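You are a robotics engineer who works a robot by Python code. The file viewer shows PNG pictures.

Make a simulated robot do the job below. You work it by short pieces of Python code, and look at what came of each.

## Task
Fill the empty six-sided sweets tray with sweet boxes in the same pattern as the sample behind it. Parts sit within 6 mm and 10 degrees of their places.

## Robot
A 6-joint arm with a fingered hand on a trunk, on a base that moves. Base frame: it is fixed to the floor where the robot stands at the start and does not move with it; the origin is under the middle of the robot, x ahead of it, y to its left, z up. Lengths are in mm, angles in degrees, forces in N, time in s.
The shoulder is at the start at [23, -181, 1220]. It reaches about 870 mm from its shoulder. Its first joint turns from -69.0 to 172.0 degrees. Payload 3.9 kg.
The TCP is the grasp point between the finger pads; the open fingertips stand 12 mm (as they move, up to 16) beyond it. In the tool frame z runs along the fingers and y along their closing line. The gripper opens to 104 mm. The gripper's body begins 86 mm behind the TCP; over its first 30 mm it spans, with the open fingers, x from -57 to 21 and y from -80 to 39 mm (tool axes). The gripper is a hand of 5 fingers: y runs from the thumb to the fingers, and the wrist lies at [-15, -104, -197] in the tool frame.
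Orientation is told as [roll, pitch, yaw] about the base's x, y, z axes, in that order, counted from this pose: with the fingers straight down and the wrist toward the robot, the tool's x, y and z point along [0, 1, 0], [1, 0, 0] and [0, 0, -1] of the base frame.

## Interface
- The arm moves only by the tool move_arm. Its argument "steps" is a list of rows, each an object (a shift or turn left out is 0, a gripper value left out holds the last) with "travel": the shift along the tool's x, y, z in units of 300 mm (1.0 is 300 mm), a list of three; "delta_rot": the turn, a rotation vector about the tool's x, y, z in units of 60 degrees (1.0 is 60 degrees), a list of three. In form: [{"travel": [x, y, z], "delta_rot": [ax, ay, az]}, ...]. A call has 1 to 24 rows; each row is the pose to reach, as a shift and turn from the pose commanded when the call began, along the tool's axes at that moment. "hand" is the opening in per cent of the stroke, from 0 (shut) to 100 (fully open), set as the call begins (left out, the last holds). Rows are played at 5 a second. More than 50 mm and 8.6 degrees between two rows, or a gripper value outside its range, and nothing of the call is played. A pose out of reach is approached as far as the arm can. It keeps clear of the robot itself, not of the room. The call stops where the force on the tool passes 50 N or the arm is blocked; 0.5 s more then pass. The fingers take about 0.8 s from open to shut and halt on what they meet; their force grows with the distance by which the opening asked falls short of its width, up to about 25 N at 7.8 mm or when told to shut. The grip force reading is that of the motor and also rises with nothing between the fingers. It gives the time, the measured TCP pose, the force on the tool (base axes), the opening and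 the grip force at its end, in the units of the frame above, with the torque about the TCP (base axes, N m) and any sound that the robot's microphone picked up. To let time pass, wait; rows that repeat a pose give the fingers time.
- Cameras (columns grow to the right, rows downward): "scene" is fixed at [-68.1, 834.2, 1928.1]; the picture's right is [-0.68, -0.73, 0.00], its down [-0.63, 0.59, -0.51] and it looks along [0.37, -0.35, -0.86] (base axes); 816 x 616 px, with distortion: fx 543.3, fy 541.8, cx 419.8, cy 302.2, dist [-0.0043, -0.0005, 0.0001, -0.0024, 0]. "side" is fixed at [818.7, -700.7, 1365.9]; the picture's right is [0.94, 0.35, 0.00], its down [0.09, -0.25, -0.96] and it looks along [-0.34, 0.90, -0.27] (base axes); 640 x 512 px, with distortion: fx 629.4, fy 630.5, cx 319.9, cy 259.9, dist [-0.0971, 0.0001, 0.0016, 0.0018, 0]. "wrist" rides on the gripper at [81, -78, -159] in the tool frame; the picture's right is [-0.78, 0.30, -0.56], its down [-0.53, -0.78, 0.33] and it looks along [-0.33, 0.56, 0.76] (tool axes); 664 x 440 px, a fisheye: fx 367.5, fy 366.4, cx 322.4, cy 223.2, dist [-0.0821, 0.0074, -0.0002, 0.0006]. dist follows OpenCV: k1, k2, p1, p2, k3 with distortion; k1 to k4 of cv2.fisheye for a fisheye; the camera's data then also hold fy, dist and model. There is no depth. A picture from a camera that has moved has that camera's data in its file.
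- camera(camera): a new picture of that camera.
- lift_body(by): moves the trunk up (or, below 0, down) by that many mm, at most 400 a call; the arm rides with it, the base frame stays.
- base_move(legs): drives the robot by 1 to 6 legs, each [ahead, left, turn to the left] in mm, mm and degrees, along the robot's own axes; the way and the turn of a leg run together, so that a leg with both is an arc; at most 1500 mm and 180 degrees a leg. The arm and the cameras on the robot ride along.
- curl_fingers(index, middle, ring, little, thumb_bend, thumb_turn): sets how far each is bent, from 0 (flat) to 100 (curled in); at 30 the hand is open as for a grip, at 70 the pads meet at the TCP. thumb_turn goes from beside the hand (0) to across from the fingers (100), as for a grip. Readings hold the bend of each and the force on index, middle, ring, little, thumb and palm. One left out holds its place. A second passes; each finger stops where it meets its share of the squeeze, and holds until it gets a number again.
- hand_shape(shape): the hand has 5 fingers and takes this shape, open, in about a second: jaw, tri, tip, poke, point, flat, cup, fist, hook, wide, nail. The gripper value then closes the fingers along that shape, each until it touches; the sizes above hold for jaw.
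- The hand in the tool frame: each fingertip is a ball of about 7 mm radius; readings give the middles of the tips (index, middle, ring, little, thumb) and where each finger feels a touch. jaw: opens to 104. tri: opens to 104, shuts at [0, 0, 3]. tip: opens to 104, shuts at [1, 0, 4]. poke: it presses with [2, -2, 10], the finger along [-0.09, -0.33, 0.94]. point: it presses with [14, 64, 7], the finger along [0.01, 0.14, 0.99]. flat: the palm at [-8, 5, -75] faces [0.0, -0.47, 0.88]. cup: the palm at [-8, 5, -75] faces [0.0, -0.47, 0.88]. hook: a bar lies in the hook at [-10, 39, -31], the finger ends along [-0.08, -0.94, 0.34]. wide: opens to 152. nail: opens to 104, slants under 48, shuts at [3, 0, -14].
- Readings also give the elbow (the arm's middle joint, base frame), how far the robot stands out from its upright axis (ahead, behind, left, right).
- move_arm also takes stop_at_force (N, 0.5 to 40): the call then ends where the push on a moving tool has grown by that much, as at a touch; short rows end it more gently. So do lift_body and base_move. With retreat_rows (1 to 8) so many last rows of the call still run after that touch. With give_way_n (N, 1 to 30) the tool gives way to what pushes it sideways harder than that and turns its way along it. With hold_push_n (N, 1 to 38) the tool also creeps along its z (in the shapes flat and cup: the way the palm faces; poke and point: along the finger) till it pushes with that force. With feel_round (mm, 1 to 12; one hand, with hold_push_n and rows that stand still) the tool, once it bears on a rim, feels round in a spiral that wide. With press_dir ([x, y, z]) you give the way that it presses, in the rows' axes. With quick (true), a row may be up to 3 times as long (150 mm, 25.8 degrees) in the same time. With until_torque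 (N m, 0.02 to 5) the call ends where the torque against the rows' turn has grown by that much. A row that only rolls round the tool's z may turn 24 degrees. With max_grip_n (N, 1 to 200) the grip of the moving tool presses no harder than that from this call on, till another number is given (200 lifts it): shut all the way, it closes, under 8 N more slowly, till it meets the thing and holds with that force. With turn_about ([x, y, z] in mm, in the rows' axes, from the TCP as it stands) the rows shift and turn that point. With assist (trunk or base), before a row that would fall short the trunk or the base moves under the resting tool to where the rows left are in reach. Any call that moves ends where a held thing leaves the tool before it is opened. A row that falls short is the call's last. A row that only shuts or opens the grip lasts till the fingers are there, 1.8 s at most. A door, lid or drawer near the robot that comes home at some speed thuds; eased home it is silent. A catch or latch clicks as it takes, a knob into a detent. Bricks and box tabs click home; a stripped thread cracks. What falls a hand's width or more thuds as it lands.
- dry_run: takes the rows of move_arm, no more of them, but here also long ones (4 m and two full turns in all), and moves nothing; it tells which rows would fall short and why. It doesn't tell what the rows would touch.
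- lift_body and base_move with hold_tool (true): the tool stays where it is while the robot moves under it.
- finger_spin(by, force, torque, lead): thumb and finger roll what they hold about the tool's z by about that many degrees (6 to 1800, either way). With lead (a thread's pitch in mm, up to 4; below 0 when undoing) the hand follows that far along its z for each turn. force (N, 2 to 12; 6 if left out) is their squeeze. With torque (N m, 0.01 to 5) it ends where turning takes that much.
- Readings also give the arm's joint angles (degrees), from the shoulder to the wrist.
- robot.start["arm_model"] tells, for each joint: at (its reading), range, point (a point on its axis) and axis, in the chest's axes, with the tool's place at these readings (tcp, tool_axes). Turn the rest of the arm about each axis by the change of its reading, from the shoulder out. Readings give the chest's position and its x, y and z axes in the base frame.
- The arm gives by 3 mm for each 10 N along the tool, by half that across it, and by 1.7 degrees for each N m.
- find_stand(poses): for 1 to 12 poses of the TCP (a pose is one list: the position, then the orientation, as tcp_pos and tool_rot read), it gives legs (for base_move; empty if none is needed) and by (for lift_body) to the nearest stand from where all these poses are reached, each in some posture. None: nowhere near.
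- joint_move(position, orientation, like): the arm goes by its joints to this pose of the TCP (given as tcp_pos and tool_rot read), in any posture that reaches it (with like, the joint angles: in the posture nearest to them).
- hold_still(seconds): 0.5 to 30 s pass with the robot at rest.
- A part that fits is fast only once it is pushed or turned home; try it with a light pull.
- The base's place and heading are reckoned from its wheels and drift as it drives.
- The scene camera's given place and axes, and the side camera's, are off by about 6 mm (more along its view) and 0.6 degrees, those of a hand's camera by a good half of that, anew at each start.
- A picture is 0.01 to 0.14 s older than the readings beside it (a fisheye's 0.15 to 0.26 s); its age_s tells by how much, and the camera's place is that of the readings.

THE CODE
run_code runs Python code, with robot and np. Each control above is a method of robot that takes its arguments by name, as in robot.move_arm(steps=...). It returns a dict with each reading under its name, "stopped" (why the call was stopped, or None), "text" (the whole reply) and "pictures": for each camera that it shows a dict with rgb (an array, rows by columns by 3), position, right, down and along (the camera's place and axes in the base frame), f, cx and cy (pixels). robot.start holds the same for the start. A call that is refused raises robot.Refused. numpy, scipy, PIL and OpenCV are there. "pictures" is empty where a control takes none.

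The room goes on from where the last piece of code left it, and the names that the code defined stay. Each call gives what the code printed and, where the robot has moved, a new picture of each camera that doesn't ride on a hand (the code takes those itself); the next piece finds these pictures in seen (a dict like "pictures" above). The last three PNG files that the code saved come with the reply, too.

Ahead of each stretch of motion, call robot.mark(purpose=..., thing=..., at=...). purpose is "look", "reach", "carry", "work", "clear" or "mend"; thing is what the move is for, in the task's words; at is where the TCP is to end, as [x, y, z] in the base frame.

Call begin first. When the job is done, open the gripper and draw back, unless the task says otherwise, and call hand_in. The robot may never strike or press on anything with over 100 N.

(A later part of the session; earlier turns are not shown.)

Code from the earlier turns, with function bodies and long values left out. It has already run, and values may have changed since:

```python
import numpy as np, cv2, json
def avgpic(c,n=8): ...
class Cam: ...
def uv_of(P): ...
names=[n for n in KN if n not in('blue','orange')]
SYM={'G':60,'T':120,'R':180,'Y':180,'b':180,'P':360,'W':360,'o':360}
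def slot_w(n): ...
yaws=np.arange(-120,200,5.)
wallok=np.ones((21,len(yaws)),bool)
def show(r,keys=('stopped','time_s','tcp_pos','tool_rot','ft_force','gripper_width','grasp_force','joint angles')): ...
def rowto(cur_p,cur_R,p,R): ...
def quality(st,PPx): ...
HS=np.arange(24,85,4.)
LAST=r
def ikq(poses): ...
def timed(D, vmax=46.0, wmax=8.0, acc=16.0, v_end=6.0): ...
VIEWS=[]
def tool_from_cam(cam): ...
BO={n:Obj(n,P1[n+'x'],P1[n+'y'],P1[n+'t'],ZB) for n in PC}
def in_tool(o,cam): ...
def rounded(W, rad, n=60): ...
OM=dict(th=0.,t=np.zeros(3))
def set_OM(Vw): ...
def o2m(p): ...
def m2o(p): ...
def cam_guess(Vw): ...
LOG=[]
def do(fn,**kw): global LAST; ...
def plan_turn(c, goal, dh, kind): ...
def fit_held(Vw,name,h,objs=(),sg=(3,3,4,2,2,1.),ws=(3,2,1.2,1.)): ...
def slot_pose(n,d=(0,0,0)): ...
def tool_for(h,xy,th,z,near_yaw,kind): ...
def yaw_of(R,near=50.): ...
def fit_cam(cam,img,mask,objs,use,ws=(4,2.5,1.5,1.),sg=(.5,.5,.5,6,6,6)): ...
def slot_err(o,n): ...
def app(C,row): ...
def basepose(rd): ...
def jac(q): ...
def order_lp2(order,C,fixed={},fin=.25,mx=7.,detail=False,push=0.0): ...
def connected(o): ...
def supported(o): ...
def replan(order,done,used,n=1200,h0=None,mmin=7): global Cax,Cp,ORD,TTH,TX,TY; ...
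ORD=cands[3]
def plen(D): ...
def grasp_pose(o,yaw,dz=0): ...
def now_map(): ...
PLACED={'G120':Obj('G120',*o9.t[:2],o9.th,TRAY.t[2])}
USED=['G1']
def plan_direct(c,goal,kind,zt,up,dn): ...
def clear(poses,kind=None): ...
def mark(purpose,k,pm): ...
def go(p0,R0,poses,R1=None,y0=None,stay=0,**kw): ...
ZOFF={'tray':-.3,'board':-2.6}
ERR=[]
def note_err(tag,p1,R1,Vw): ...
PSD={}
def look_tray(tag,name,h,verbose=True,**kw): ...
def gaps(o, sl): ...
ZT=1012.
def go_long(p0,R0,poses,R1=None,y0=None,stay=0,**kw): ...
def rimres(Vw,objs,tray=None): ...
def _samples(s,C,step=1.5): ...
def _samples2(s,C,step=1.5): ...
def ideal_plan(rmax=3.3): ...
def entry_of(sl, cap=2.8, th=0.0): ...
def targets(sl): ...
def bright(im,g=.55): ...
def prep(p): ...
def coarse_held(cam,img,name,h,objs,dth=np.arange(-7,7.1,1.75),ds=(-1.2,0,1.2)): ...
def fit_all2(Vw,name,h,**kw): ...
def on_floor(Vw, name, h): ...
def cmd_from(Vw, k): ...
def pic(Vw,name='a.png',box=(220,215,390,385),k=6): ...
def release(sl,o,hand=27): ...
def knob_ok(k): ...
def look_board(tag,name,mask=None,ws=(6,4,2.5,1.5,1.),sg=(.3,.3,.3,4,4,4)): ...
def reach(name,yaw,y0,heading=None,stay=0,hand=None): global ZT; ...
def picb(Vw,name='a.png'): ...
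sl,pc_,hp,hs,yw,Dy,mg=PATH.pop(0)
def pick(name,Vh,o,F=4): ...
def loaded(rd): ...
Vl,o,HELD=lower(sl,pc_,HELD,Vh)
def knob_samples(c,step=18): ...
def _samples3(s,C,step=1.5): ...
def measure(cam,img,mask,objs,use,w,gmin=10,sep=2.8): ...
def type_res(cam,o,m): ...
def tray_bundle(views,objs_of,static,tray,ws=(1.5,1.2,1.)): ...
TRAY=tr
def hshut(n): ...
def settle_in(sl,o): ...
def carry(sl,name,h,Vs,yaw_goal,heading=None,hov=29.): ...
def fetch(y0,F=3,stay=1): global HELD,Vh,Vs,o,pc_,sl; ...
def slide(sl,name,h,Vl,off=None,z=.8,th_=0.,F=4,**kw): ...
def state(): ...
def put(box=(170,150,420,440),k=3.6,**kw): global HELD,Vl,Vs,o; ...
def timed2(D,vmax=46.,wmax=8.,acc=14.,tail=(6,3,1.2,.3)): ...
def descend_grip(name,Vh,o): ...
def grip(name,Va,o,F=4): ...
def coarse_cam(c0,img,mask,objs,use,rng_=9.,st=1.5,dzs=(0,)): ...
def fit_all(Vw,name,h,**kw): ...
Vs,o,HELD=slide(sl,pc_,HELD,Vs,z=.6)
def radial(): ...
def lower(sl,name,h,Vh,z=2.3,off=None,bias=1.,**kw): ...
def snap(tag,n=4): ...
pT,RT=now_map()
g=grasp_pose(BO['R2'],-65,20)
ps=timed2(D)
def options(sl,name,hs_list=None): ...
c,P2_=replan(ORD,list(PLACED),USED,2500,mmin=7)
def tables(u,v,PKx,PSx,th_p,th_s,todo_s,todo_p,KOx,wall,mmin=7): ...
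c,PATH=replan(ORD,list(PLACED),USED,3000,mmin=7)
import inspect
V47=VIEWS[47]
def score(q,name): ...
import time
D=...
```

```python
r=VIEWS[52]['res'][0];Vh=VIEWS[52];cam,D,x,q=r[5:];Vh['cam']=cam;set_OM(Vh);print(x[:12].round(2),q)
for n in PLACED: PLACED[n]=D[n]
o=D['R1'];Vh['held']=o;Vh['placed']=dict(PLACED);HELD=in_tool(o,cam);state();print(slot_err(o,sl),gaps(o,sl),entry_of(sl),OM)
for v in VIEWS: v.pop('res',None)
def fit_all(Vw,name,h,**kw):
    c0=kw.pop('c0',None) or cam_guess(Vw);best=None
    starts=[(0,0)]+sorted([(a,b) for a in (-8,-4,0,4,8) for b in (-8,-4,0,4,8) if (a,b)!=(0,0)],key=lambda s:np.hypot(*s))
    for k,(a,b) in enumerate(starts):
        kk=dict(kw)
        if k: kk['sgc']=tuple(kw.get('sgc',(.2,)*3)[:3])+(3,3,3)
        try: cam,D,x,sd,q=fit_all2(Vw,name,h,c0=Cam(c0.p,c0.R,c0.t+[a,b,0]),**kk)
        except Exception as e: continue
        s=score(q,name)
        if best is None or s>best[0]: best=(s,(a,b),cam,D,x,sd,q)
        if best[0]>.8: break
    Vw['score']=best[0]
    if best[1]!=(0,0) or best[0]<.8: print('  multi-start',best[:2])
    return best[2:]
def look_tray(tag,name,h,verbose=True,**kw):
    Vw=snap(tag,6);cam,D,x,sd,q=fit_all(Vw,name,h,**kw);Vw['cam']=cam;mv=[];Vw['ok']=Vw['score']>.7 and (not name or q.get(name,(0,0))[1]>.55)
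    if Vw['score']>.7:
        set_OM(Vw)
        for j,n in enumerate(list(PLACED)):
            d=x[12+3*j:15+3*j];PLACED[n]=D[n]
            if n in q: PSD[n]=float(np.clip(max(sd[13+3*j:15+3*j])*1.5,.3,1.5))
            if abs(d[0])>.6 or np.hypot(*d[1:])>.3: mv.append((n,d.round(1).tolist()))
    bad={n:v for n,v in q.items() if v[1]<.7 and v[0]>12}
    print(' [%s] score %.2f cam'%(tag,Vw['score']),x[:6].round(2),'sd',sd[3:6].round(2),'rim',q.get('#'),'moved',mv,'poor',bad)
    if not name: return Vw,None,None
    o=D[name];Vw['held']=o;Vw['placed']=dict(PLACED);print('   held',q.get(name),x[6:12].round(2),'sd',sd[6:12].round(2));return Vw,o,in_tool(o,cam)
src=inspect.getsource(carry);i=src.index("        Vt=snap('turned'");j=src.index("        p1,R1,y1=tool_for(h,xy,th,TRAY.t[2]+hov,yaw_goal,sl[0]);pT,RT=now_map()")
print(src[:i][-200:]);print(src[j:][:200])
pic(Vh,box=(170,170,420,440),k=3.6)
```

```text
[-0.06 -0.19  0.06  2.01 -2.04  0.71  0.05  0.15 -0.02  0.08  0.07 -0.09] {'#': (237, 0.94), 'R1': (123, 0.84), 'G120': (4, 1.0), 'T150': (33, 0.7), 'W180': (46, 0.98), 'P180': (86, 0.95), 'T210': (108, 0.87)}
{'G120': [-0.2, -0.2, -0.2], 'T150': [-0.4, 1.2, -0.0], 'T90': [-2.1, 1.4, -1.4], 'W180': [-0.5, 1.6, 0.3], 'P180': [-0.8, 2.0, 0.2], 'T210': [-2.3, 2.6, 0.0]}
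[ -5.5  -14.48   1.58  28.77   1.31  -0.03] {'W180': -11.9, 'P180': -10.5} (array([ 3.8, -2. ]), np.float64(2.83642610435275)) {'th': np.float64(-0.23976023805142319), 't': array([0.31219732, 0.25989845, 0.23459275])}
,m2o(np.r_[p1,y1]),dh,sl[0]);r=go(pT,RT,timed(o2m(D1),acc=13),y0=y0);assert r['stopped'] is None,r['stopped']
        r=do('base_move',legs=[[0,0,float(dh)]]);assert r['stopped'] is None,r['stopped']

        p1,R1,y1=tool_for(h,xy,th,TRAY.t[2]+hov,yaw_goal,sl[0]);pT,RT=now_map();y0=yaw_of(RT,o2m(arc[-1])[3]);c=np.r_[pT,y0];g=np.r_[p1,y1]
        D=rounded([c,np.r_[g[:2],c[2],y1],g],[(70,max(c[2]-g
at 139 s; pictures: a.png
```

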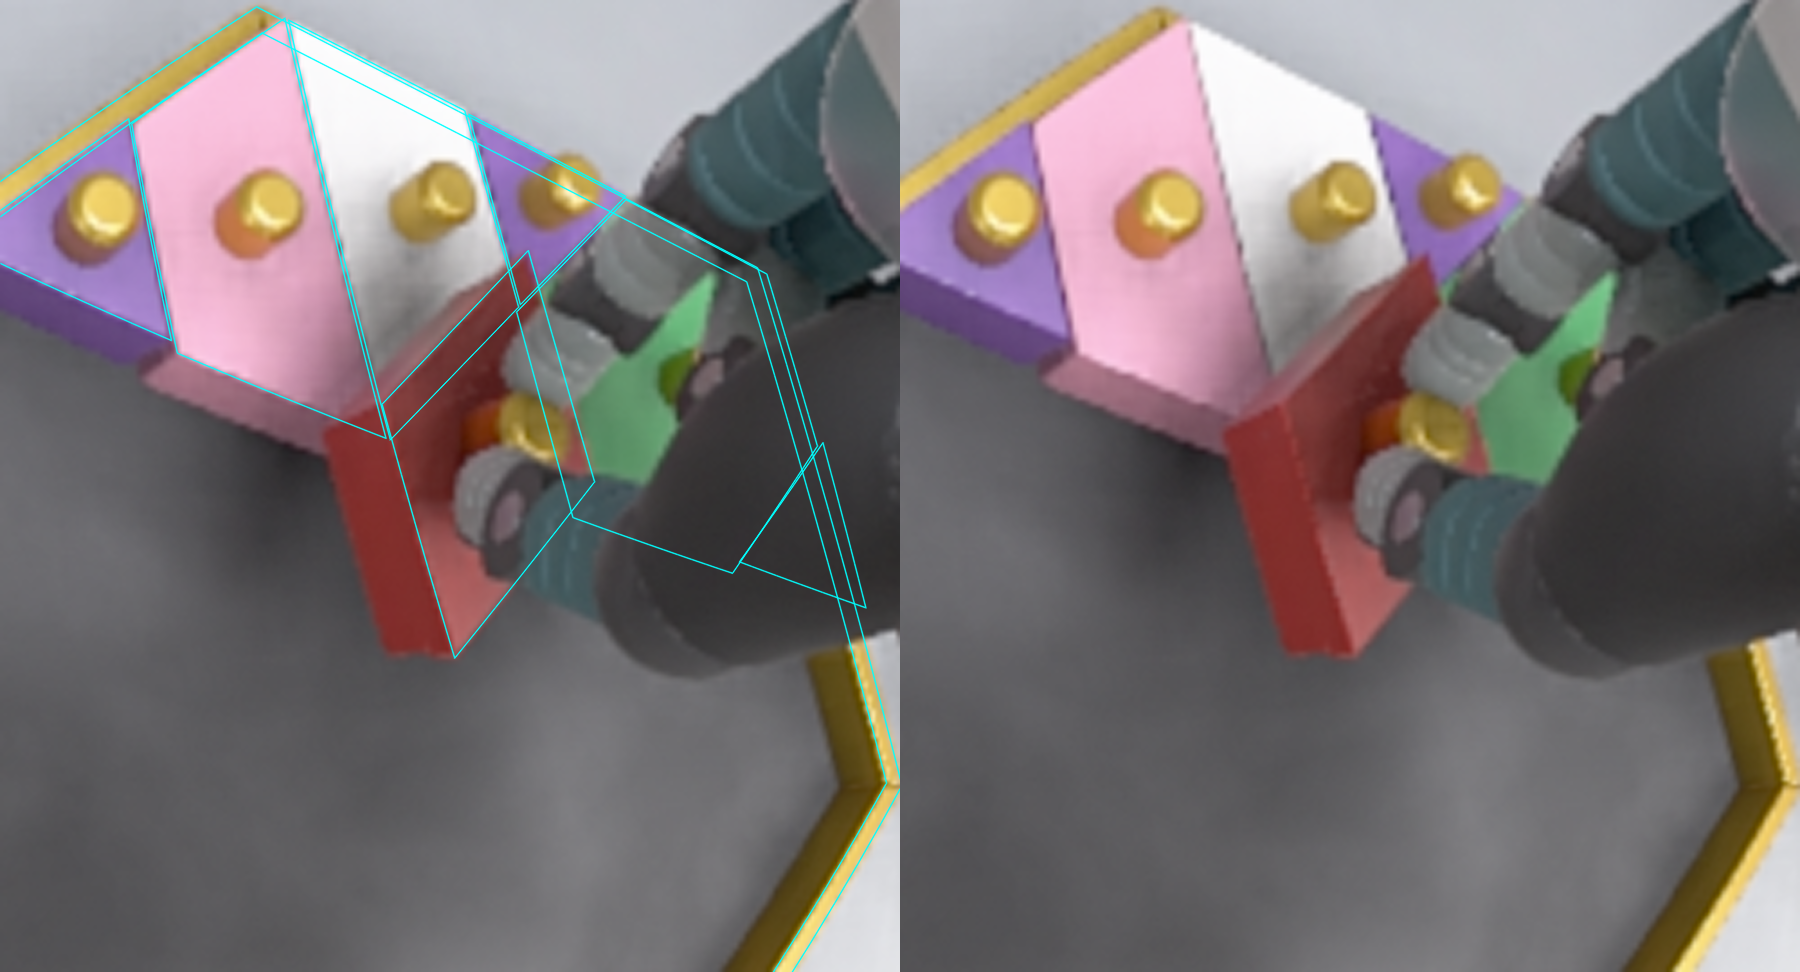

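```python
def carry(sl,name,h,Vs,yaw_goal,heading=None,hov=29.):
    tg=targets(sl);print(' targets',{k:np.round(v,1) for k,v in tg.items()})
    xy,th=slot_pose(sl,list(tg['entry'])+[0]);p1,R1,y1=tool_for(h,xy,th,TRAY.t[2]+hov,yaw_goal,sl[0]);pT,RT=tool_from_cam(Vs['cam'])
    y0=yaw_of(RT,Vs['yaw']);dzo=ZOFF['tray']-OM['t'][2]
    mark('carry',name,p1-[0,0,hov]);BO.pop(name,None);USED.append(name)
    dh=0 if heading is None else heading-LAST['robot x, y, heading'][2]
    OM['t'][2]+=dzo;pT=pT+[0,0,dzo]
    if abs(dh)>2.5:
        D1,arc,D2=plan_turn(m2o(np.r_[pT,y0]),m2o(np.r_[p1,y1]),dh,sl[0]);r=go(pT,RT,timed(o2m(D1),acc=13),y0=y0);assert r['stopped'] is None,r['stopped']
        r=do('base_move',legs=[[0,0,float(dh)]]);assert r['stopped'] is None,r['stopped']
        pT,RT=now_map();y0=yaw_of(RT,o2m(arc[-1])[3]);c=np.r_[pT,y0];g=np.r_[p1,y1]
        D=rounded([c,np.r_[g[:2],c[2],y1],g],[(70,max(c[2]-g[2]-14,2))])
    else:
        D=plan_direct(np.r_[pT,y0],np.r_[p1,y1],sl[0],ZT+6,26,14)
    poses=timed2(D,tail=(6,3,1.2,.3));assert clear(poses,sl[0]).min()>8,clear(poses,sl[0])
    r=go_long(pT,RT,poses,R1,y0=y0);show(r,('stopped','time_s','finger forces','joint angles'))
    Vh,o,h=look_tray('hover '+sl,name,h,sgc=(.25,.25,.25,3,3,3),ws=(5,3,2,1.2,1.),sgh=(3,3,4,1.5,1.5,.2));note_err('hover',p1,R1,Vh);Vh['yaw']=y1;print('   at',slot_err(o,sl),gaps(o,sl));return Vh,o,h
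def put(box=(170,150,420,440),k=3.6,**kw):
    global Vl,Vs,o,HELD
    assert Vh.get('ok',True),'hover fit poor'
    Vl,o,HELD=lower(sl,pc_,HELD,Vh);Vs=Vl
    if Vl['ok'] and (not Vl['stopped'] or slot_err(o,sl)[3]<3): Vs,o,HELD=slide(sl,pc_,HELD,Vl,**kw)
    pic(Vs,box=box,k=k);state()
print(Vh['yaw'],LAST['joint angles'])
put()
```

```text
66.67338636289031 [34.2, -10.3, 0.0, 77.5, -10.9, -73.8, 1.8]
 entry [ 3.8 -2. ] margin 2.84
{'stopped': None, 'time_s': 141.4, 'ft_force': [-0.1, -0.2, 0.3], 'finger forces': [3.4, 0.0, 0.0, 0.0, 3.3, 0.0]}
 [low R150] score 0.89 cam [ 0.1  -0.28 -0.08 -1.05 -0.26  1.19] sd [0.4  0.28 0.14] rim (215, 0.93) moved [('G120', [0.0, -0.4, -0.0]), ('T150', [0.0, -0.4, -0.2]), ('T210', [-0.0, -0.3, -0.2])] poor {'G120': (14, 0.64)}
   held (112, 0.85) [-2.2   0.75 -3.64 -0.93  0.03  0.02] sd [0.35 0.2  0.22 0.07 0.07 0.1 ]
 err low [ 0.3  -1.24  0.28 -0.32 -0.01  0.27]
   at [ 4.95 -3.   -3.37  2.63 -2.15  1.52] {'G120': 1.5, 'W180': 2.6, 'P180': 3.6}
{'stopped': None, 'time_s': 142.7, 'ft_force': [-2.2, -1.2, 0.4], 'finger forces': [2.7, 0.0, 0.0, 0.0, 4.7, 0.0]}
 [home R150] score 0.91 cam [-0.05 -0.2   0.16 -1.79  0.09 -1.  ] sd [0.41 0.3  0.16] rim (209, 0.9) moved [('W180', [-0.3, -0.4, 0.2])] poor {}
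   held (104, 0.92) [-1.09  0.64  0.24  0.14 -1.08  0.01] sd [0.47 0.26 0.27 0.07 0.07 0.1 ]
 err slide [-0.59  0.43  0.66 -0.08  0.18 -0.18]
   at [-1.53  0.84  0.07  1.47 -0.88  1.12] want [-2.4  2. ] {'G120': -0.6, 'T150': 1.0, 'W180': 0.0, 'P180': 0.4}
{'G120': [-0.3, -0.6, -0.1], 'T150': [-0.4, 0.9, 0.3], 'T90': [-2.1, 1.4, -1.4], 'W180': [-0.6, 1.2, 0.1], 'P180': [-0.7, 1.7, 0.4], 'T210': [-2.3, 2.3, 0.1]}
at 143 s; pictures: scene, side, a.png
```

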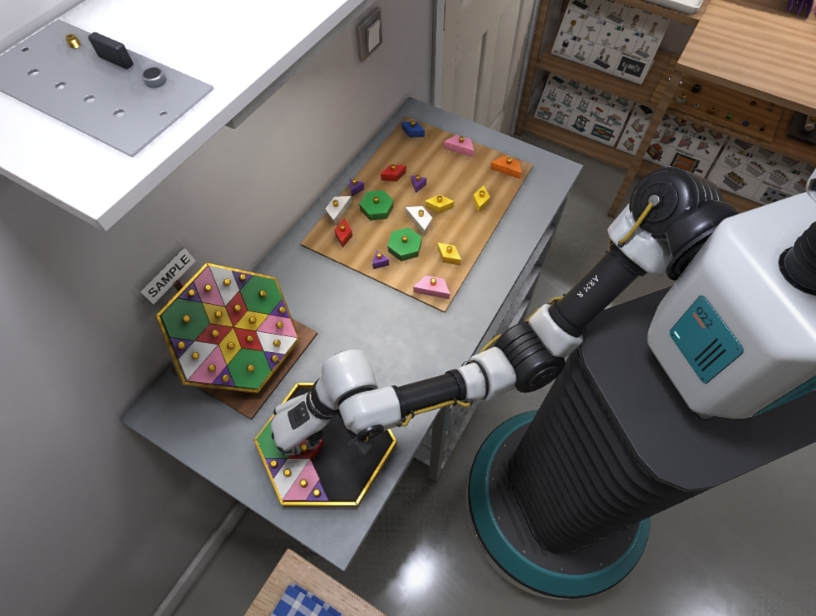

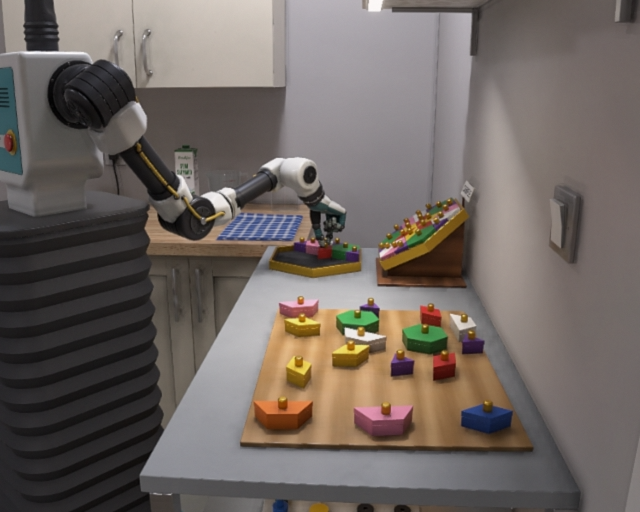

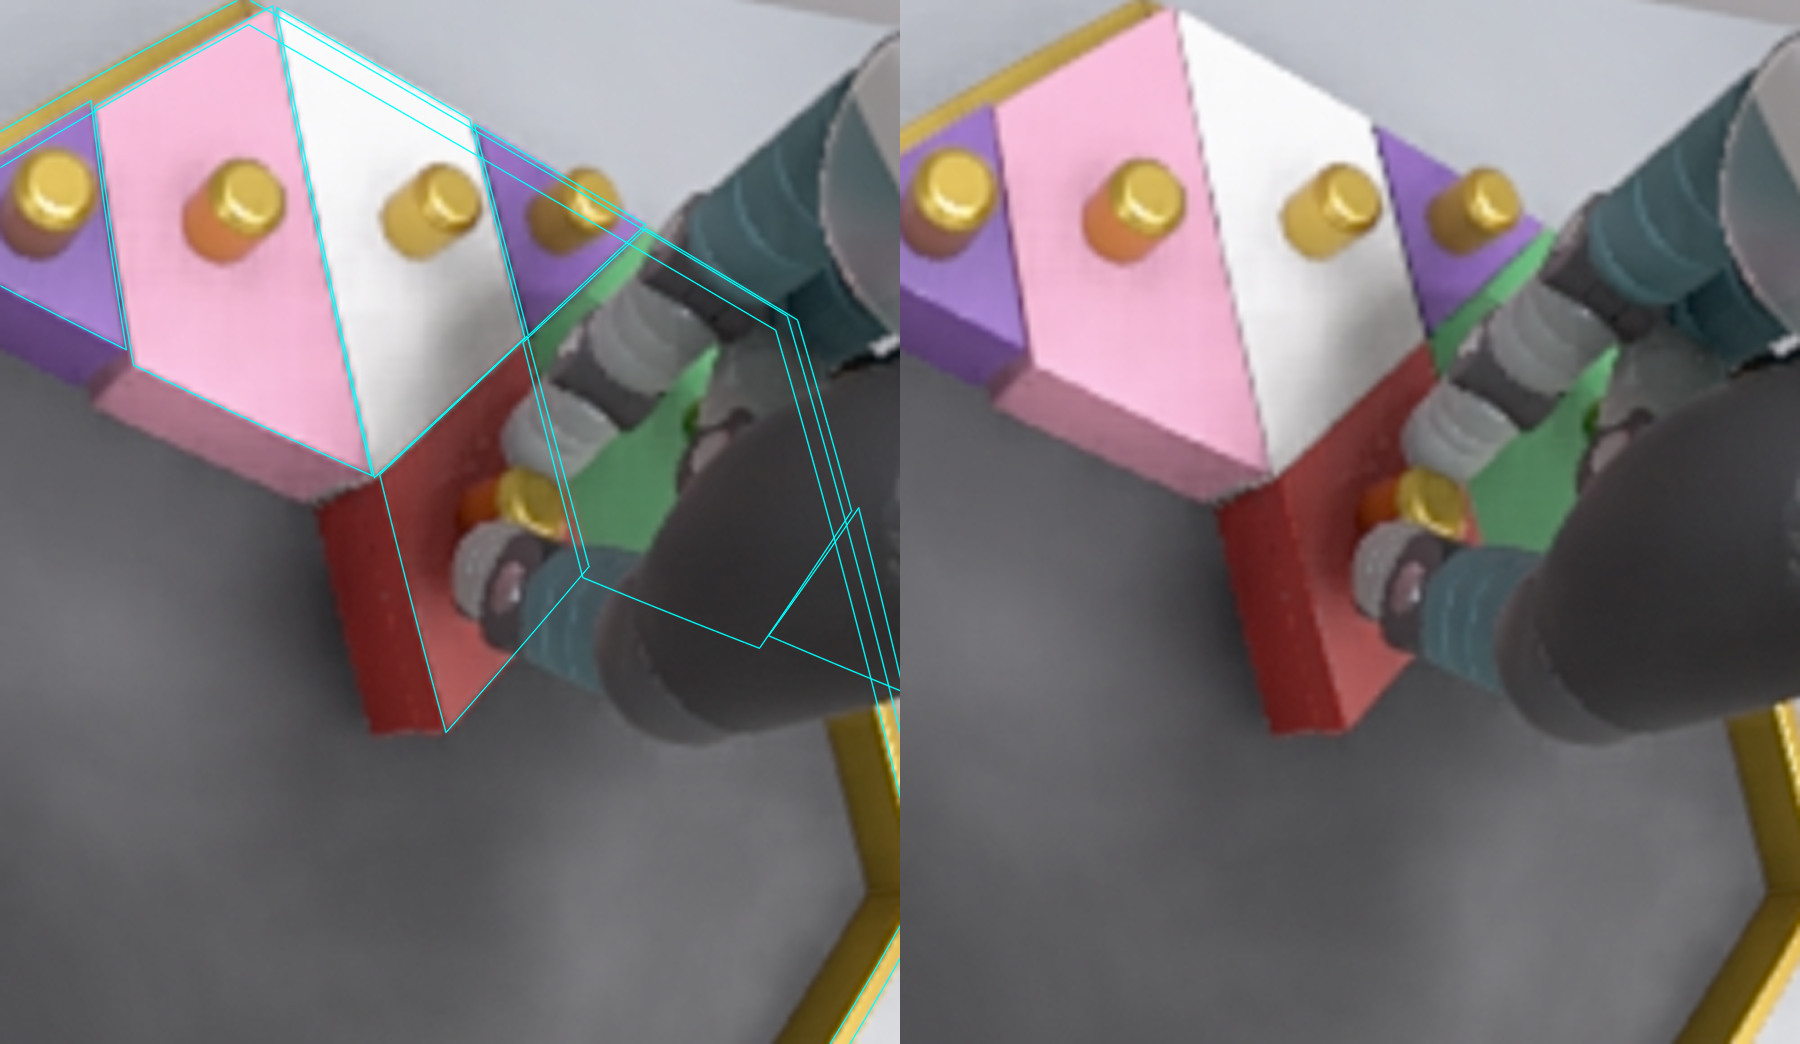

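```python
settle_in(sl,o);print(PATH[0]);fetch(Vs['yaw'])
```

```text
('Y90', 'Y2', np.float64(56.0), np.float64(56.0), np.float64(135.0), np.float64(-30.0), np.float64(7.0))
== Y90 Y2 56.0 56.0 135.0 -30.0
{'stopped': None, 'time_s': 151.2, 'robot x, y, heading': [-124.9, 280.0, 56.7], 'joint angles': [8.3, 68.8, 0.0, 63.4, 103.0, -96.5, -102.3]}
 [hover Y2] cam [ 0.15 -0.16  0.22  2.86  3.93  0.02] [0.2  0.1  0.06] 0.79 5 box 129 0.91 [ 0.14 -0.18 -0.02]
 err hover [ 3.07  1.36 -2.05  0.07 -0.49  0.26]
{'stopped': None, 'time_s': 152.4, 'ft_force': [0.2, 0.1, 0.1]}
 [at Y2] cam [ 0.12 -0.06  0.07 -1.5  -1.34  1.08] [0.24 0.15 0.06] 0.82 4 box 112 0.79 [-0.52  0.23 -0.07]
 err down [-1.3  -0.47  0.92  0.03  0.42 -0.04]
 rest (tool axes) [-1.37 -0.81  1.21] fix
None 153.3 2.1 [2.0, 0.0, 0.1, 0.0, 2.1, 0.1] [[0.9, 7.2, 5.1], None, None, None, [-0.9, -6.2, 3.1]] [0.3, 0.0, 0.6]
 [shut Y2] cam [ 0.09 -0.11  0.11 -0.26 -0.88  0.13] [0.26 0.15 0.06] 0.78 4 box 91 0.83 [ 1.75 -0.42  0.63]
 err shut [ 0.34  0.59  0.49  0.06 -0.   -0.  ]
 in tool [ 0.13 -0.82 39.26] by reading 39.4
 targets {'final': array([-2.3, -0.1]), 'entry': array([ 1.5, -0.9]), 'margin': np.float64(2.8)}
{'stopped': None, 'time_s': 158.6, 'finger forces': [4.3, 0.0, 0.0, 0.0, 4.4, 0.0], 'joint angles': [47.2, -8.3, 0.0, 60.1, 19.2, -79.7, -41.8]}
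  multi-start (0.8410292072322672, (-4, 0))
 [hover Y90] score 0.84 cam [-0.13  0.04  0.22 -0.73  0.94  0.32] sd [0.5  0.35 0.15] rim (344, 0.83) moved [('G120', [0.0, 0.2, 0.9]), ('T90', [-0.4, -0.0, -0.7]), ('R150', [0.4, 0.1, 0.8])] poor {'T150': (27, 0.63)}
   held (99, 0.78) [-1.59 -0.83  3.77 -0.12  0.25  0.11] sd [0.26 0.63 0.36 0.09 0.12 0.19]
 err hover [-0.4   0.23 -1.36 -0.15 -0.02  0.04]
   at [ 1.71 -1.1   3.82 27.77 -1.9  -0.38] {'G120': 1.7, 'T90': 3.4, 'R150': 2.4}
at 159 s; pictures: scene, side, a.png
```

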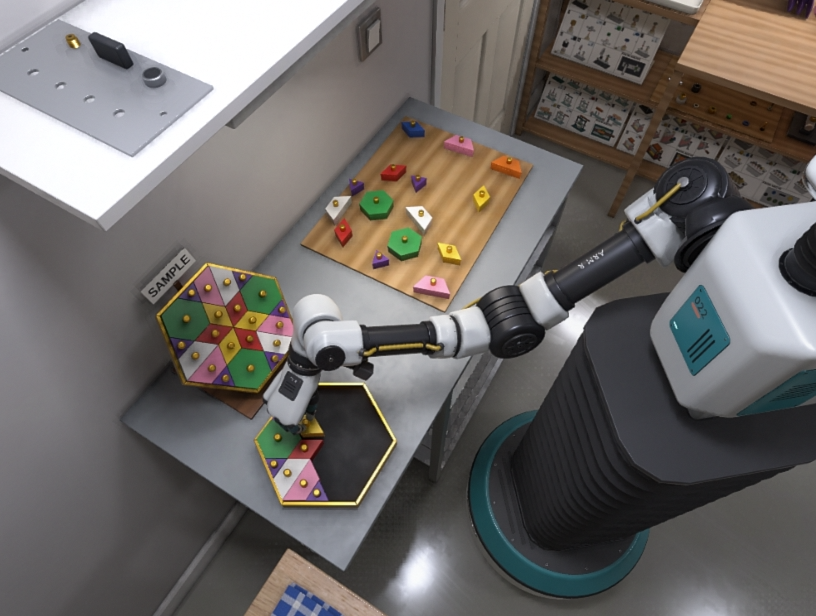

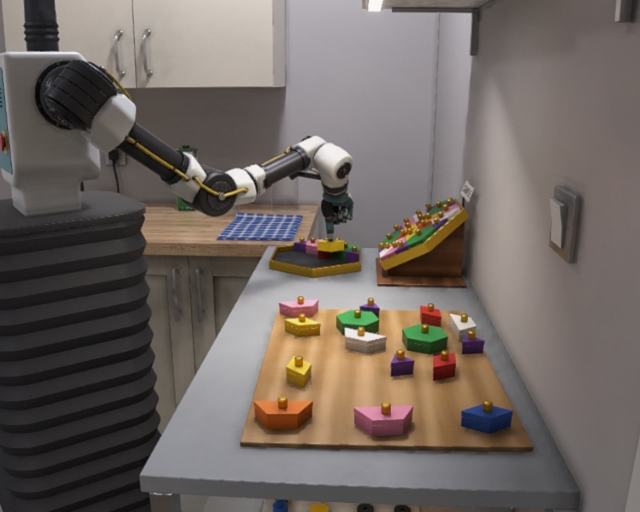

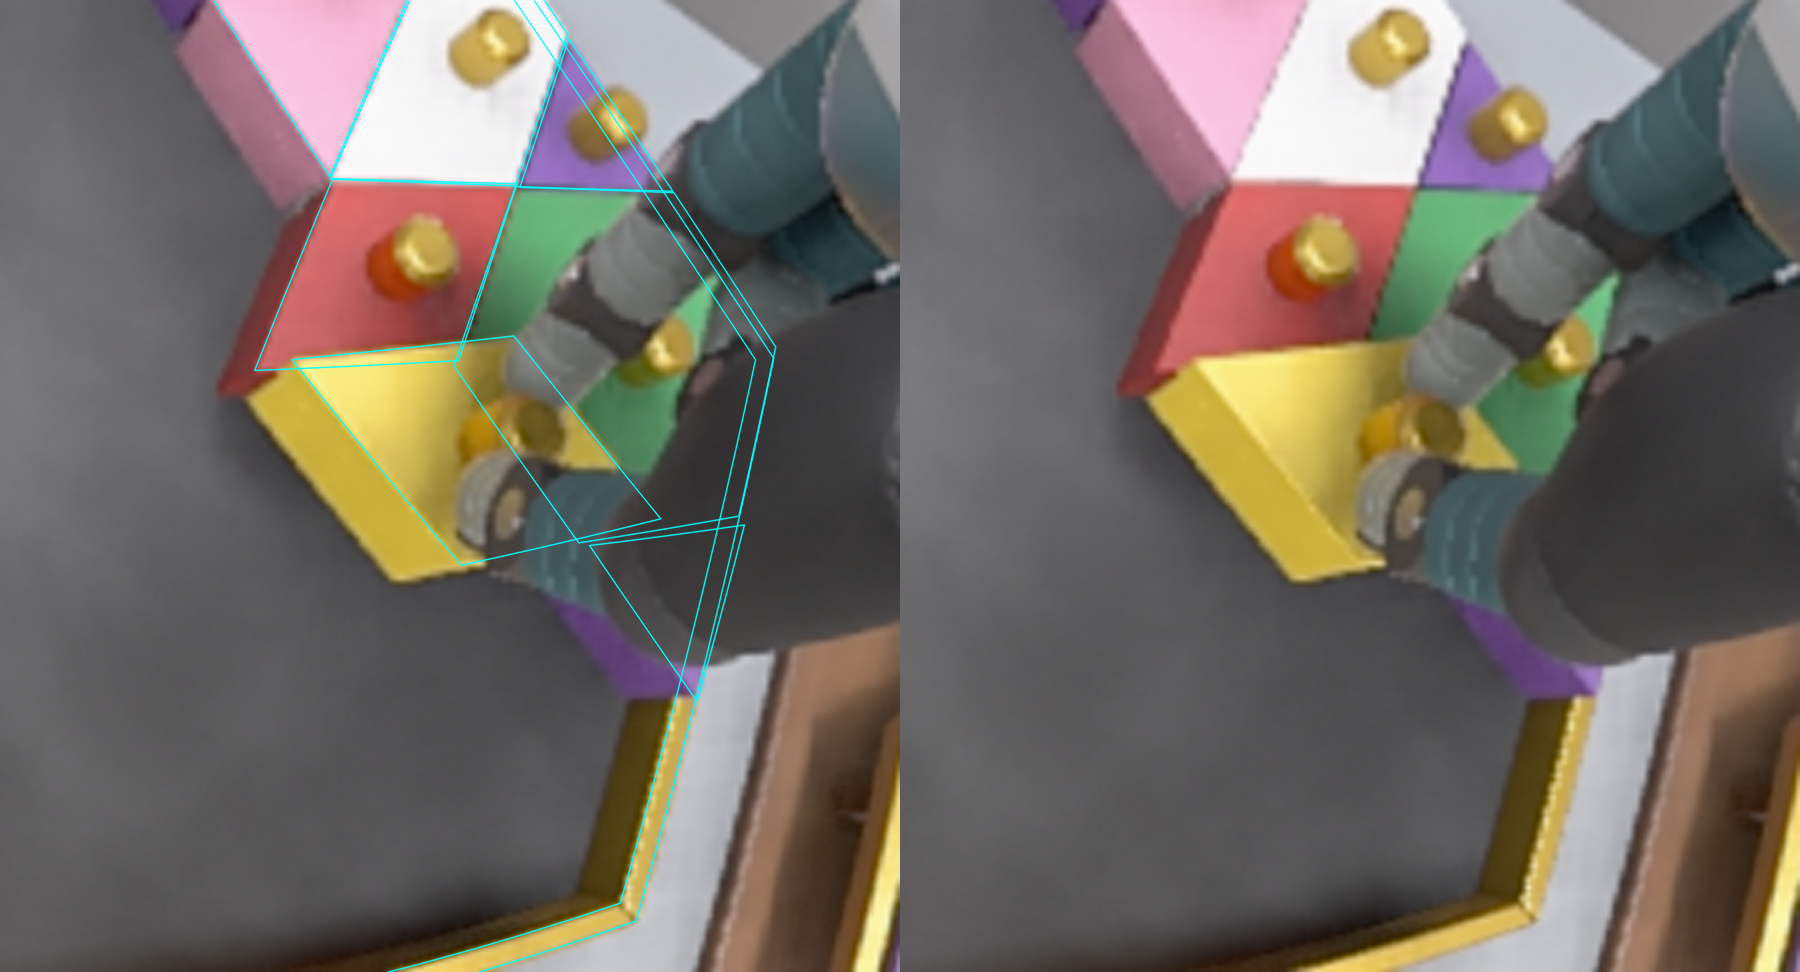

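```python
put()
```

```text
entry [ 0.9 -0.2] margin 2.83
{'stopped': None, 'time_s': 161.1, 'ft_force': [0.7, -0.3, -0.3], 'finger forces': [4.4, 0.0, 0.0, 0.1, 4.4, 0.0]}
  multi-start (0.7837955182072829, (0, -4))
 [low Y90] score 0.78 cam [ 0.15 -0.04 -0.04  2.44 -1.92  1.11] sd [0.41 0.26 0.11] rim (326, 0.69) moved [('T210', [0.1, -0.3, 0.1])] poor {'#': (326, 0.69)}
   held (86, 0.94) [ 0.4  -0.17 -0.84  0.16 -0.24  0.  ] sd [0.24 0.57 0.34 0.08 0.08 0.1 ]
 err low [ 0.74 -1.37  0.02 -0.1   0.12 -0.1 ]
   at [ 1.94  0.96 -0.94  2.32  0.27 -0.14] {'G120': 3.1, 'R150': 3.8}
{'stopped': None, 'time_s': 162.2, 'ft_force': [-0.5, -0.3, 0.5], 'finger forces': [4.2, 0.0, 0.0, 0.1, 4.8, 0.0]}
 [home Y90] score 0.80 cam [ 0.1   0.03  0.08  1.35 -0.48  0.39] sd [0.41 0.26 0.11] rim (350, 0.7) moved [] poor {}
   held (64, 0.97) [-0.26  0.25 -0.08 -0.07 -0.18  0.  ] sd [0.36 1.13 0.66 0.16 0.1  0.1 ]
 err slide [ 0.45 -0.04 -0.76  0.01 -0.31 -0.03]
   at [-1.89  0.3  -0.11  0.04 -0.25  0.01] want [-2.3 -0.1] {'G120': 0.2, 'T90': 1.9, 'R150': 0.8}
{'G120': [-1.1, -0.1, -0.1], 'T150': [-0.5, 0.6, 0.5], 'T90': [-1.5, 1.2, -1.8], 'W180': [-0.8, 0.9, 0.2], 'P180': [-1.0, 1.7, 0.4], 'T210': [-2.5, 2.3, 0.3], 'R150': [-2.5, 1.5, 0.3]}
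at 162 s; pictures: scene, side, a.png
```

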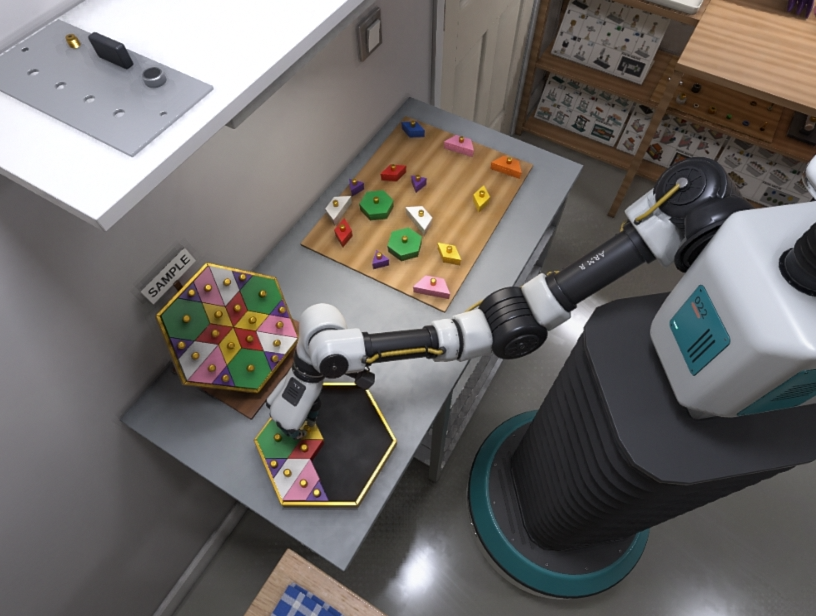

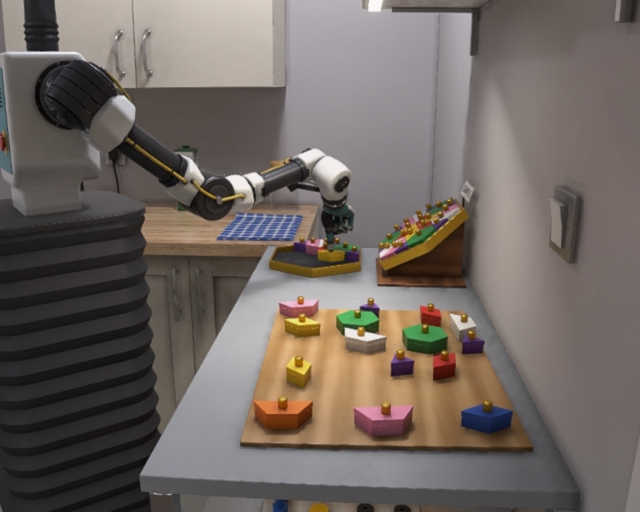

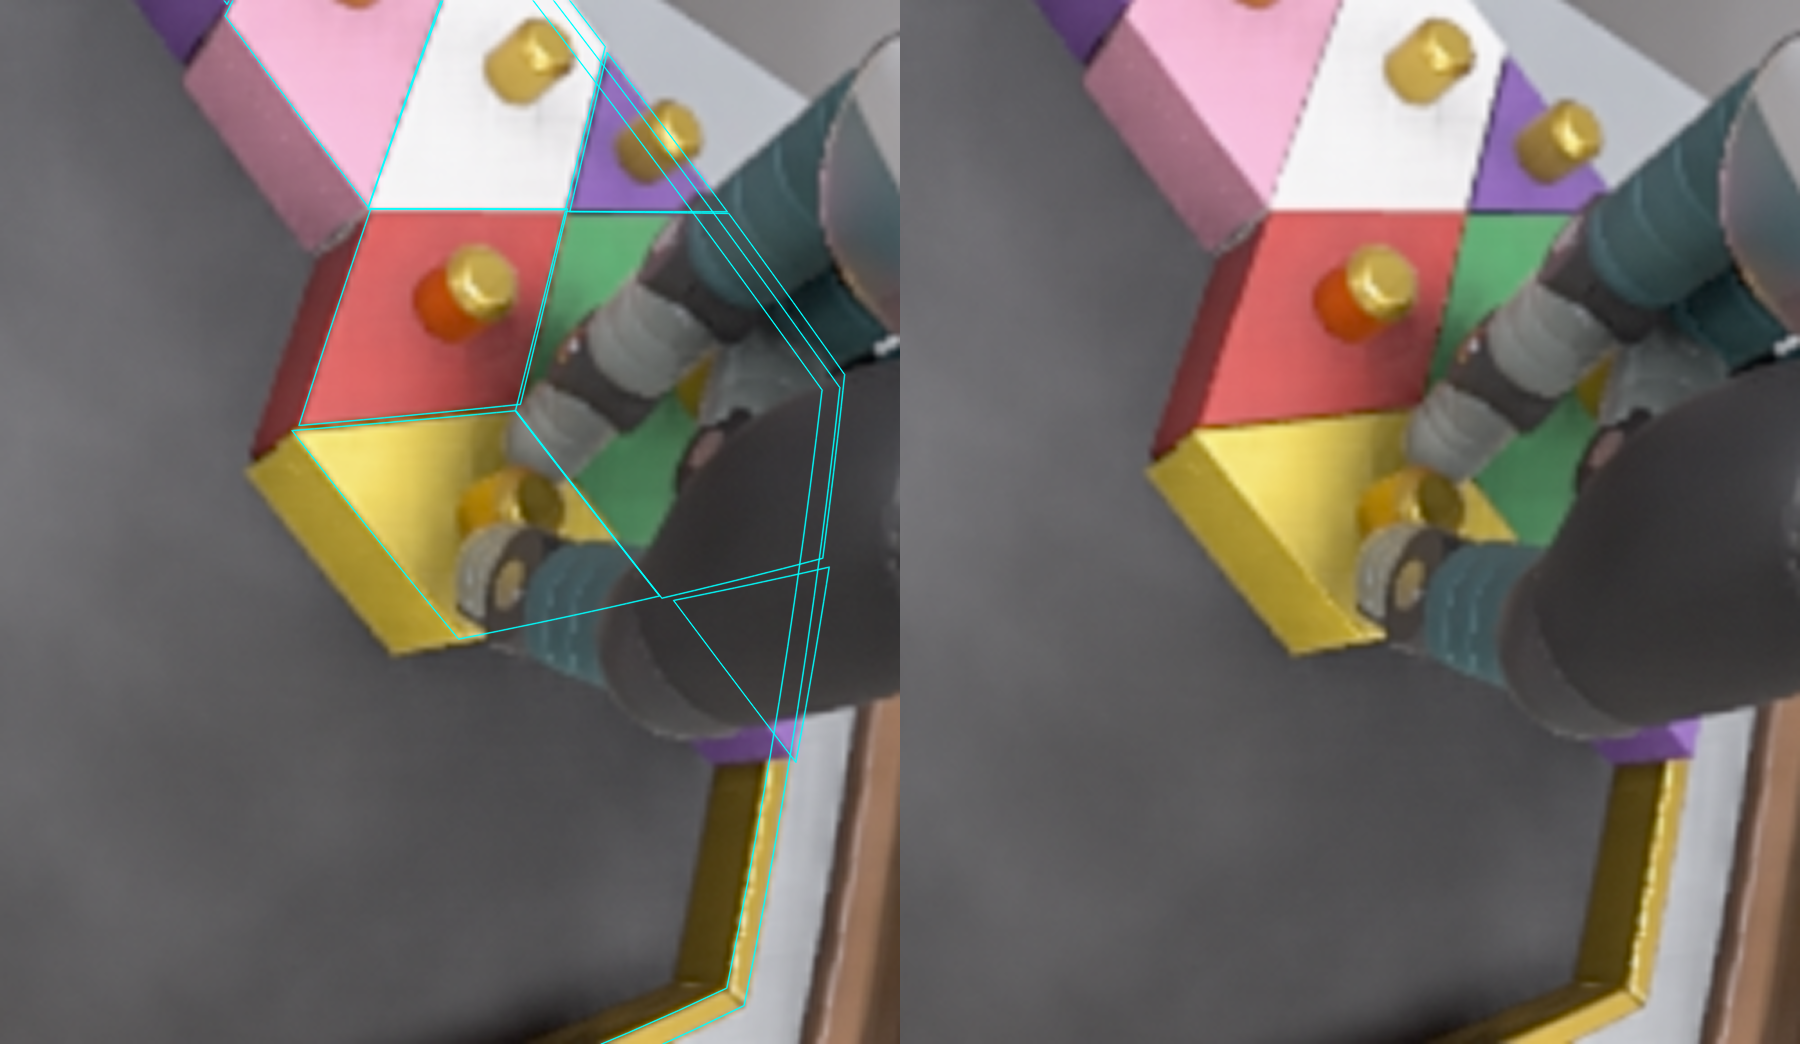

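```python
def fit_all(Vw,name,h,**kw):
    c0=kw.pop('c0',None) or cam_guess(Vw);best=None
    starts=[(0,0)]+sorted([(a,b) for a in (-8,-4,0,4,8) for b in (-8,-4,0,4,8) if (a,b)!=(0,0)],key=lambda s:np.hypot(*s))
    for k,(a,b) in enumerate(starts):
        kk=dict(kw)
        if k: kk['sgc']=tuple(kw.get('sgc',(.2,)*3)[:3])+(3,3,3)
        try: cam,D,x,sd,q=fit_all2(Vw,name,h,c0=Cam(c0.p,c0.R,c0.t+[a,b,0]),**kk)
        except Exception as e: continue
        s=score(q,name)
        if best is None or s>best[0]+.04: x[3:6]=cam.t-c0.t;best=(s,(a,b),cam,D,x,sd,q)
        if best[0]>.8: break
    Vw['score']=best[0]
    if best[1]!=(0,0) or best[0]<.8: print('  multi-start',best[:2])
    return best[2:]
settle_in(sl,o);print(PATH[0]);fetch(Vs['yaw'])
```

```text
('P60', 'P1', np.float64(40.0), np.float64(72.0), np.float64(-30.0), np.float64(142.0), np.float64(15.0))
== P60 P1 40.0 72.0 -30.0 142.0
{'stopped': None, 'time_s': 171.1, 'robot x, y, heading': [-122.6, 279.1, 40.0], 'joint angles': [16.5, 49.5, 0.0, 69.3, 15.5, -71.4, 58.8]}
 [hover P1] cam [ 0.24 -0.05  0.24 -1.71 -3.98 -0.96] [0.35 0.2  0.18] 0.84 2 box 195 0.9 [-0.32  0.25  0.17]
 err hover [ 0.34  1.   -0.97 -0.15  0.02 -0.2 ]
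{'stopped': None, 'time_s': 172.2, 'ft_force': [-0.3, 0.2, -1.1]}
 [at P1] cam [ 0.17  0.04  0.12  0.94 -0.22  1.92] [0.31 0.18 0.16] 0.86 1 box 160 0.89 [-0.01 -0.01  0.02]
 err down [-0.28  0.06  1.92 -0.13 -0.05  0.01]
 rest (tool axes) [0.11 0.26 2.23] fix
None 173.1 9.2 [0.8, 0.0, 0.0, 0.1, 1.0, 0.0] [[-1.4, 8.4, 3.9], None, None, None, [0.1, -4.8, 4.4]] [-0.4, 0.0, 0.1]
 [shut P1] cam [ 0.2  -0.08  0.12 -3.02 -0.35  0.18] [0.3  0.17 0.15] 0.81 1 box 154 0.83 [0.03 0.   0.  ]
 err shut [-0.01  0.68 -1.58 -0.02 -0.03 -0.04]
 in tool [-0.29 -0.56 37.48] by reading 38.8
 targets {'final': array([-1.7,  1. ]), 'entry': array([-0. , -1.1]), 'margin': np.float64(2.0)}
{'stopped': None, 'time_s': 180.5, 'finger forces': [2.7, 0.0, 0.0, 0.0, 2.6, 0.0], 'joint angles': [39.4, 16.4, 0.0, 72.5, 39.3, -85.1, -42.1]}
 [hover P60] score 0.92 cam [ 0.02 -0.14  0.17 -5.58 -1.29  0.76] sd [0.35 0.37 0.17] rim (319, 0.96) moved [('G120', [1.2, 0.5, -0.1]), ('P180', [-0.2, -0.3, -0.0]), ('Y90', [0.3, -0.4, 0.1])] poor {}
   held (159, 0.91) [-2.47 -1.07 -3.35 -0.6   1.01  0.22] sd [0.21 0.54 0.3  0.11 0.1  0.16]
 err hover [-5.72  0.12  1.47  0.14 -0.18  0.01]
   at [-1.86 -6.58 -3.36 30.72 -2.61 -0.45] {'rim30': np.float64(6.9), 'rim90': array([7.5, 9.9]), 'G120': 2.4, 'T90': 4.0, 'Y90': -4.3}
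at 181 s; pictures: scene, side, a.png
```

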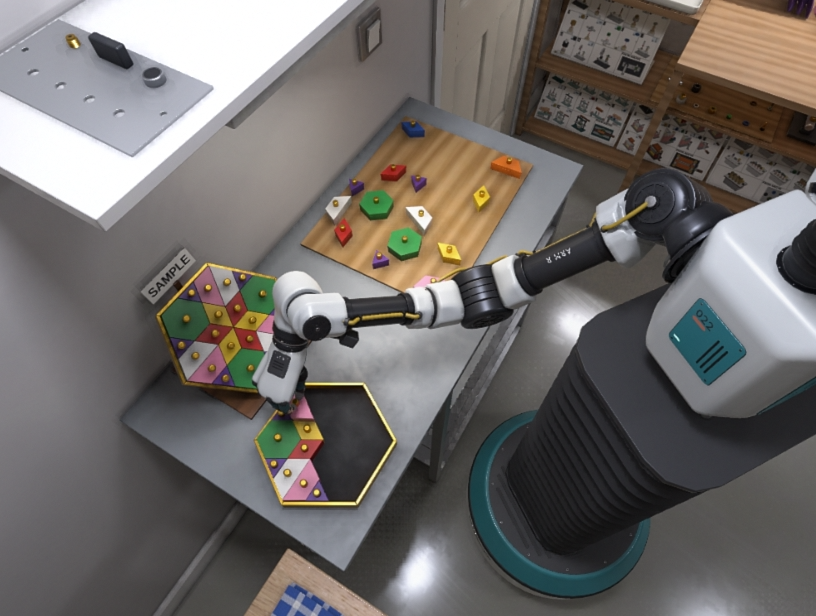

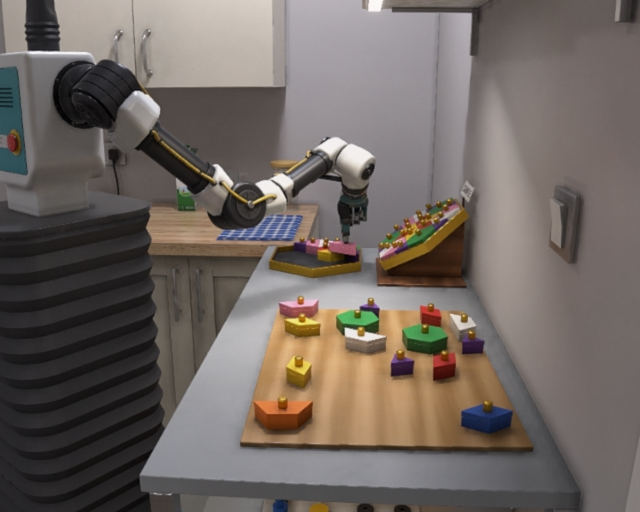

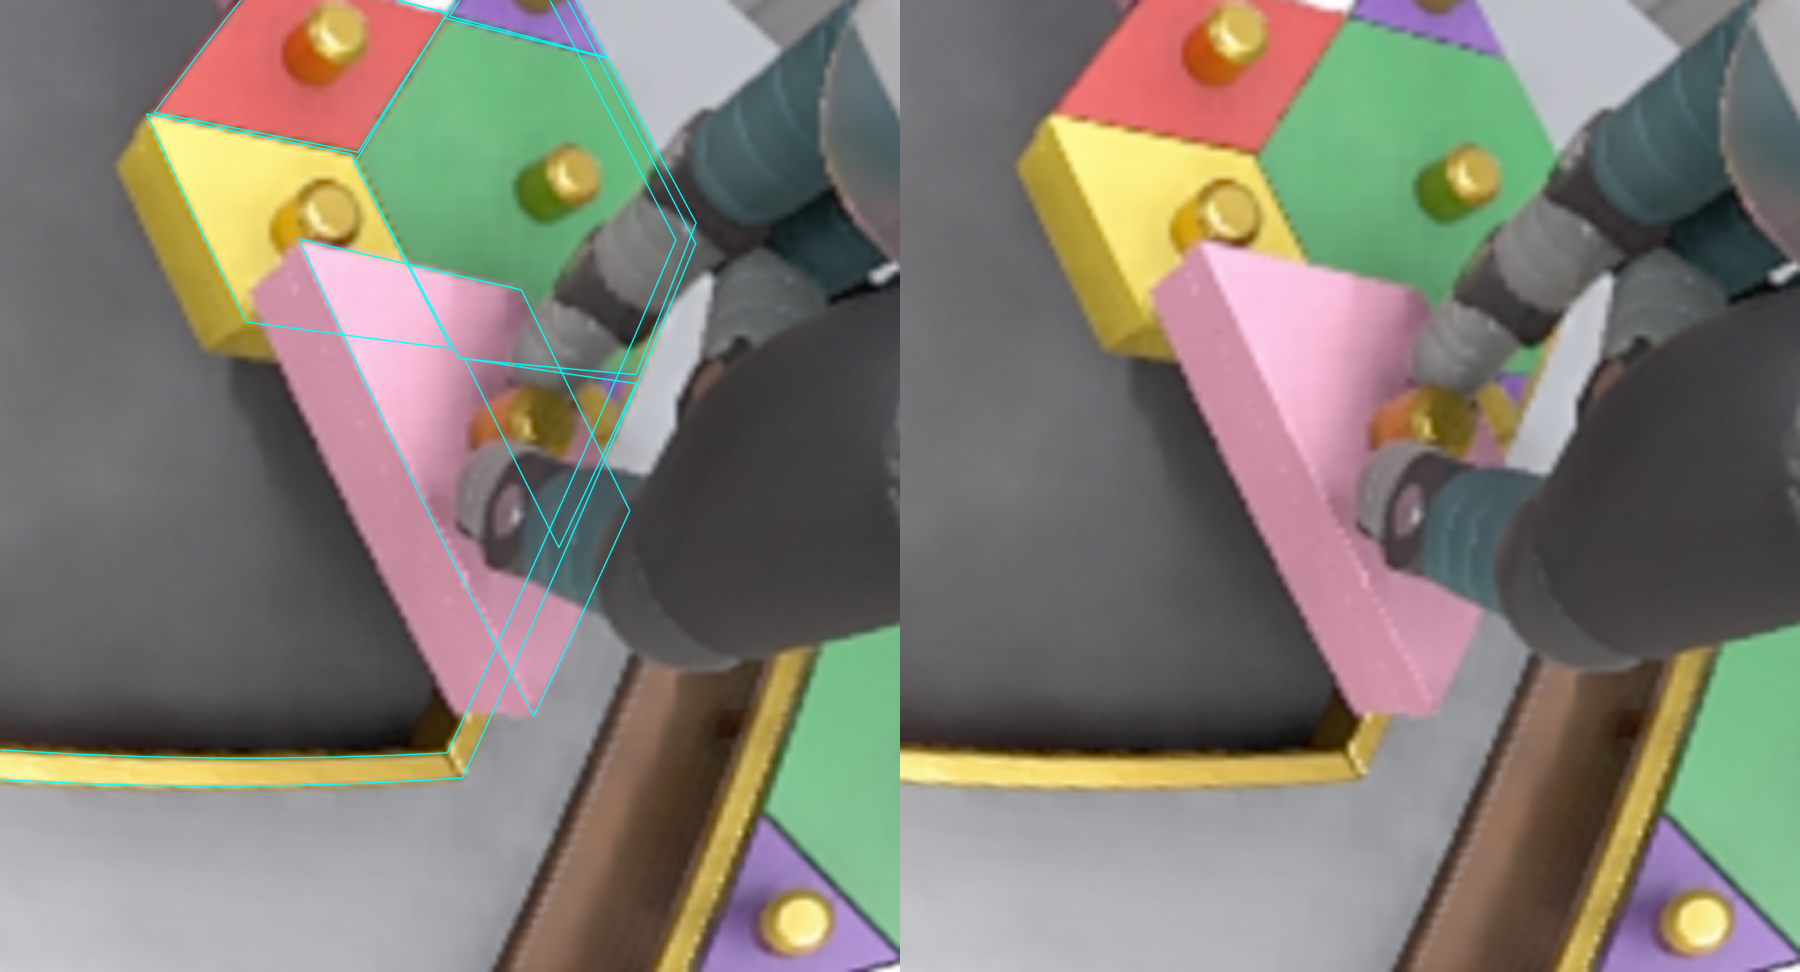

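```python
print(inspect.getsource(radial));print(radial())
for t,i,e in ERR:
    if t in('low','down'): print(t,i,e.round(2), LOG[i].get('joint angles') if isinstance(LOG[i],dict) else '')
print(type(LOG[-1]), LOG[-1].keys() if isinstance(LOG[-1],dict) else [type(a) for a in LOG[-1]])
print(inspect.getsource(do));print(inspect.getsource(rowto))
```

```text
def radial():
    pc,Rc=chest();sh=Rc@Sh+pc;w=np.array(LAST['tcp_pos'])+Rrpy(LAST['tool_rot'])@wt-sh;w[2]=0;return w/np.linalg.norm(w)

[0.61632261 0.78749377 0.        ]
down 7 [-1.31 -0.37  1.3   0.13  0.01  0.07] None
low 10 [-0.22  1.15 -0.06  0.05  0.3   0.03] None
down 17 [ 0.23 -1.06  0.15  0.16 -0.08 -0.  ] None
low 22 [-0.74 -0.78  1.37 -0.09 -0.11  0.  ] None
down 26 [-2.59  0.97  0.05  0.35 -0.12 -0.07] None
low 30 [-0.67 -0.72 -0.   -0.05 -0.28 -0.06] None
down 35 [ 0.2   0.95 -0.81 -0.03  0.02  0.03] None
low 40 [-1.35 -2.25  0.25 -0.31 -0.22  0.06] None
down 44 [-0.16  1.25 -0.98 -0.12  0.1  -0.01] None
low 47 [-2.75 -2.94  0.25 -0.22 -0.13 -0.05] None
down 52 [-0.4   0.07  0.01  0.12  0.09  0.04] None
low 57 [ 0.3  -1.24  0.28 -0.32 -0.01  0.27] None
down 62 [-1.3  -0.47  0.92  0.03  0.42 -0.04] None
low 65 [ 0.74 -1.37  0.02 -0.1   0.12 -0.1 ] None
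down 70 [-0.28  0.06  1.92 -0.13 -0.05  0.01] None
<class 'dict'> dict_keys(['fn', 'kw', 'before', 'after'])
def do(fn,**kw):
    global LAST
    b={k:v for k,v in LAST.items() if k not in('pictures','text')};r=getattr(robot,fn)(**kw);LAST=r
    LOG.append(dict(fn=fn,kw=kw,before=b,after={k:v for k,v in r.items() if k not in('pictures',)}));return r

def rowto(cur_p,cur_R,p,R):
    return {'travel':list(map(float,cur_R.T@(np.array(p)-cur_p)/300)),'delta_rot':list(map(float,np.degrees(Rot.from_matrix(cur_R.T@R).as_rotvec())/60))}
at 181 s; pictures: none, as the robot has not moved
```

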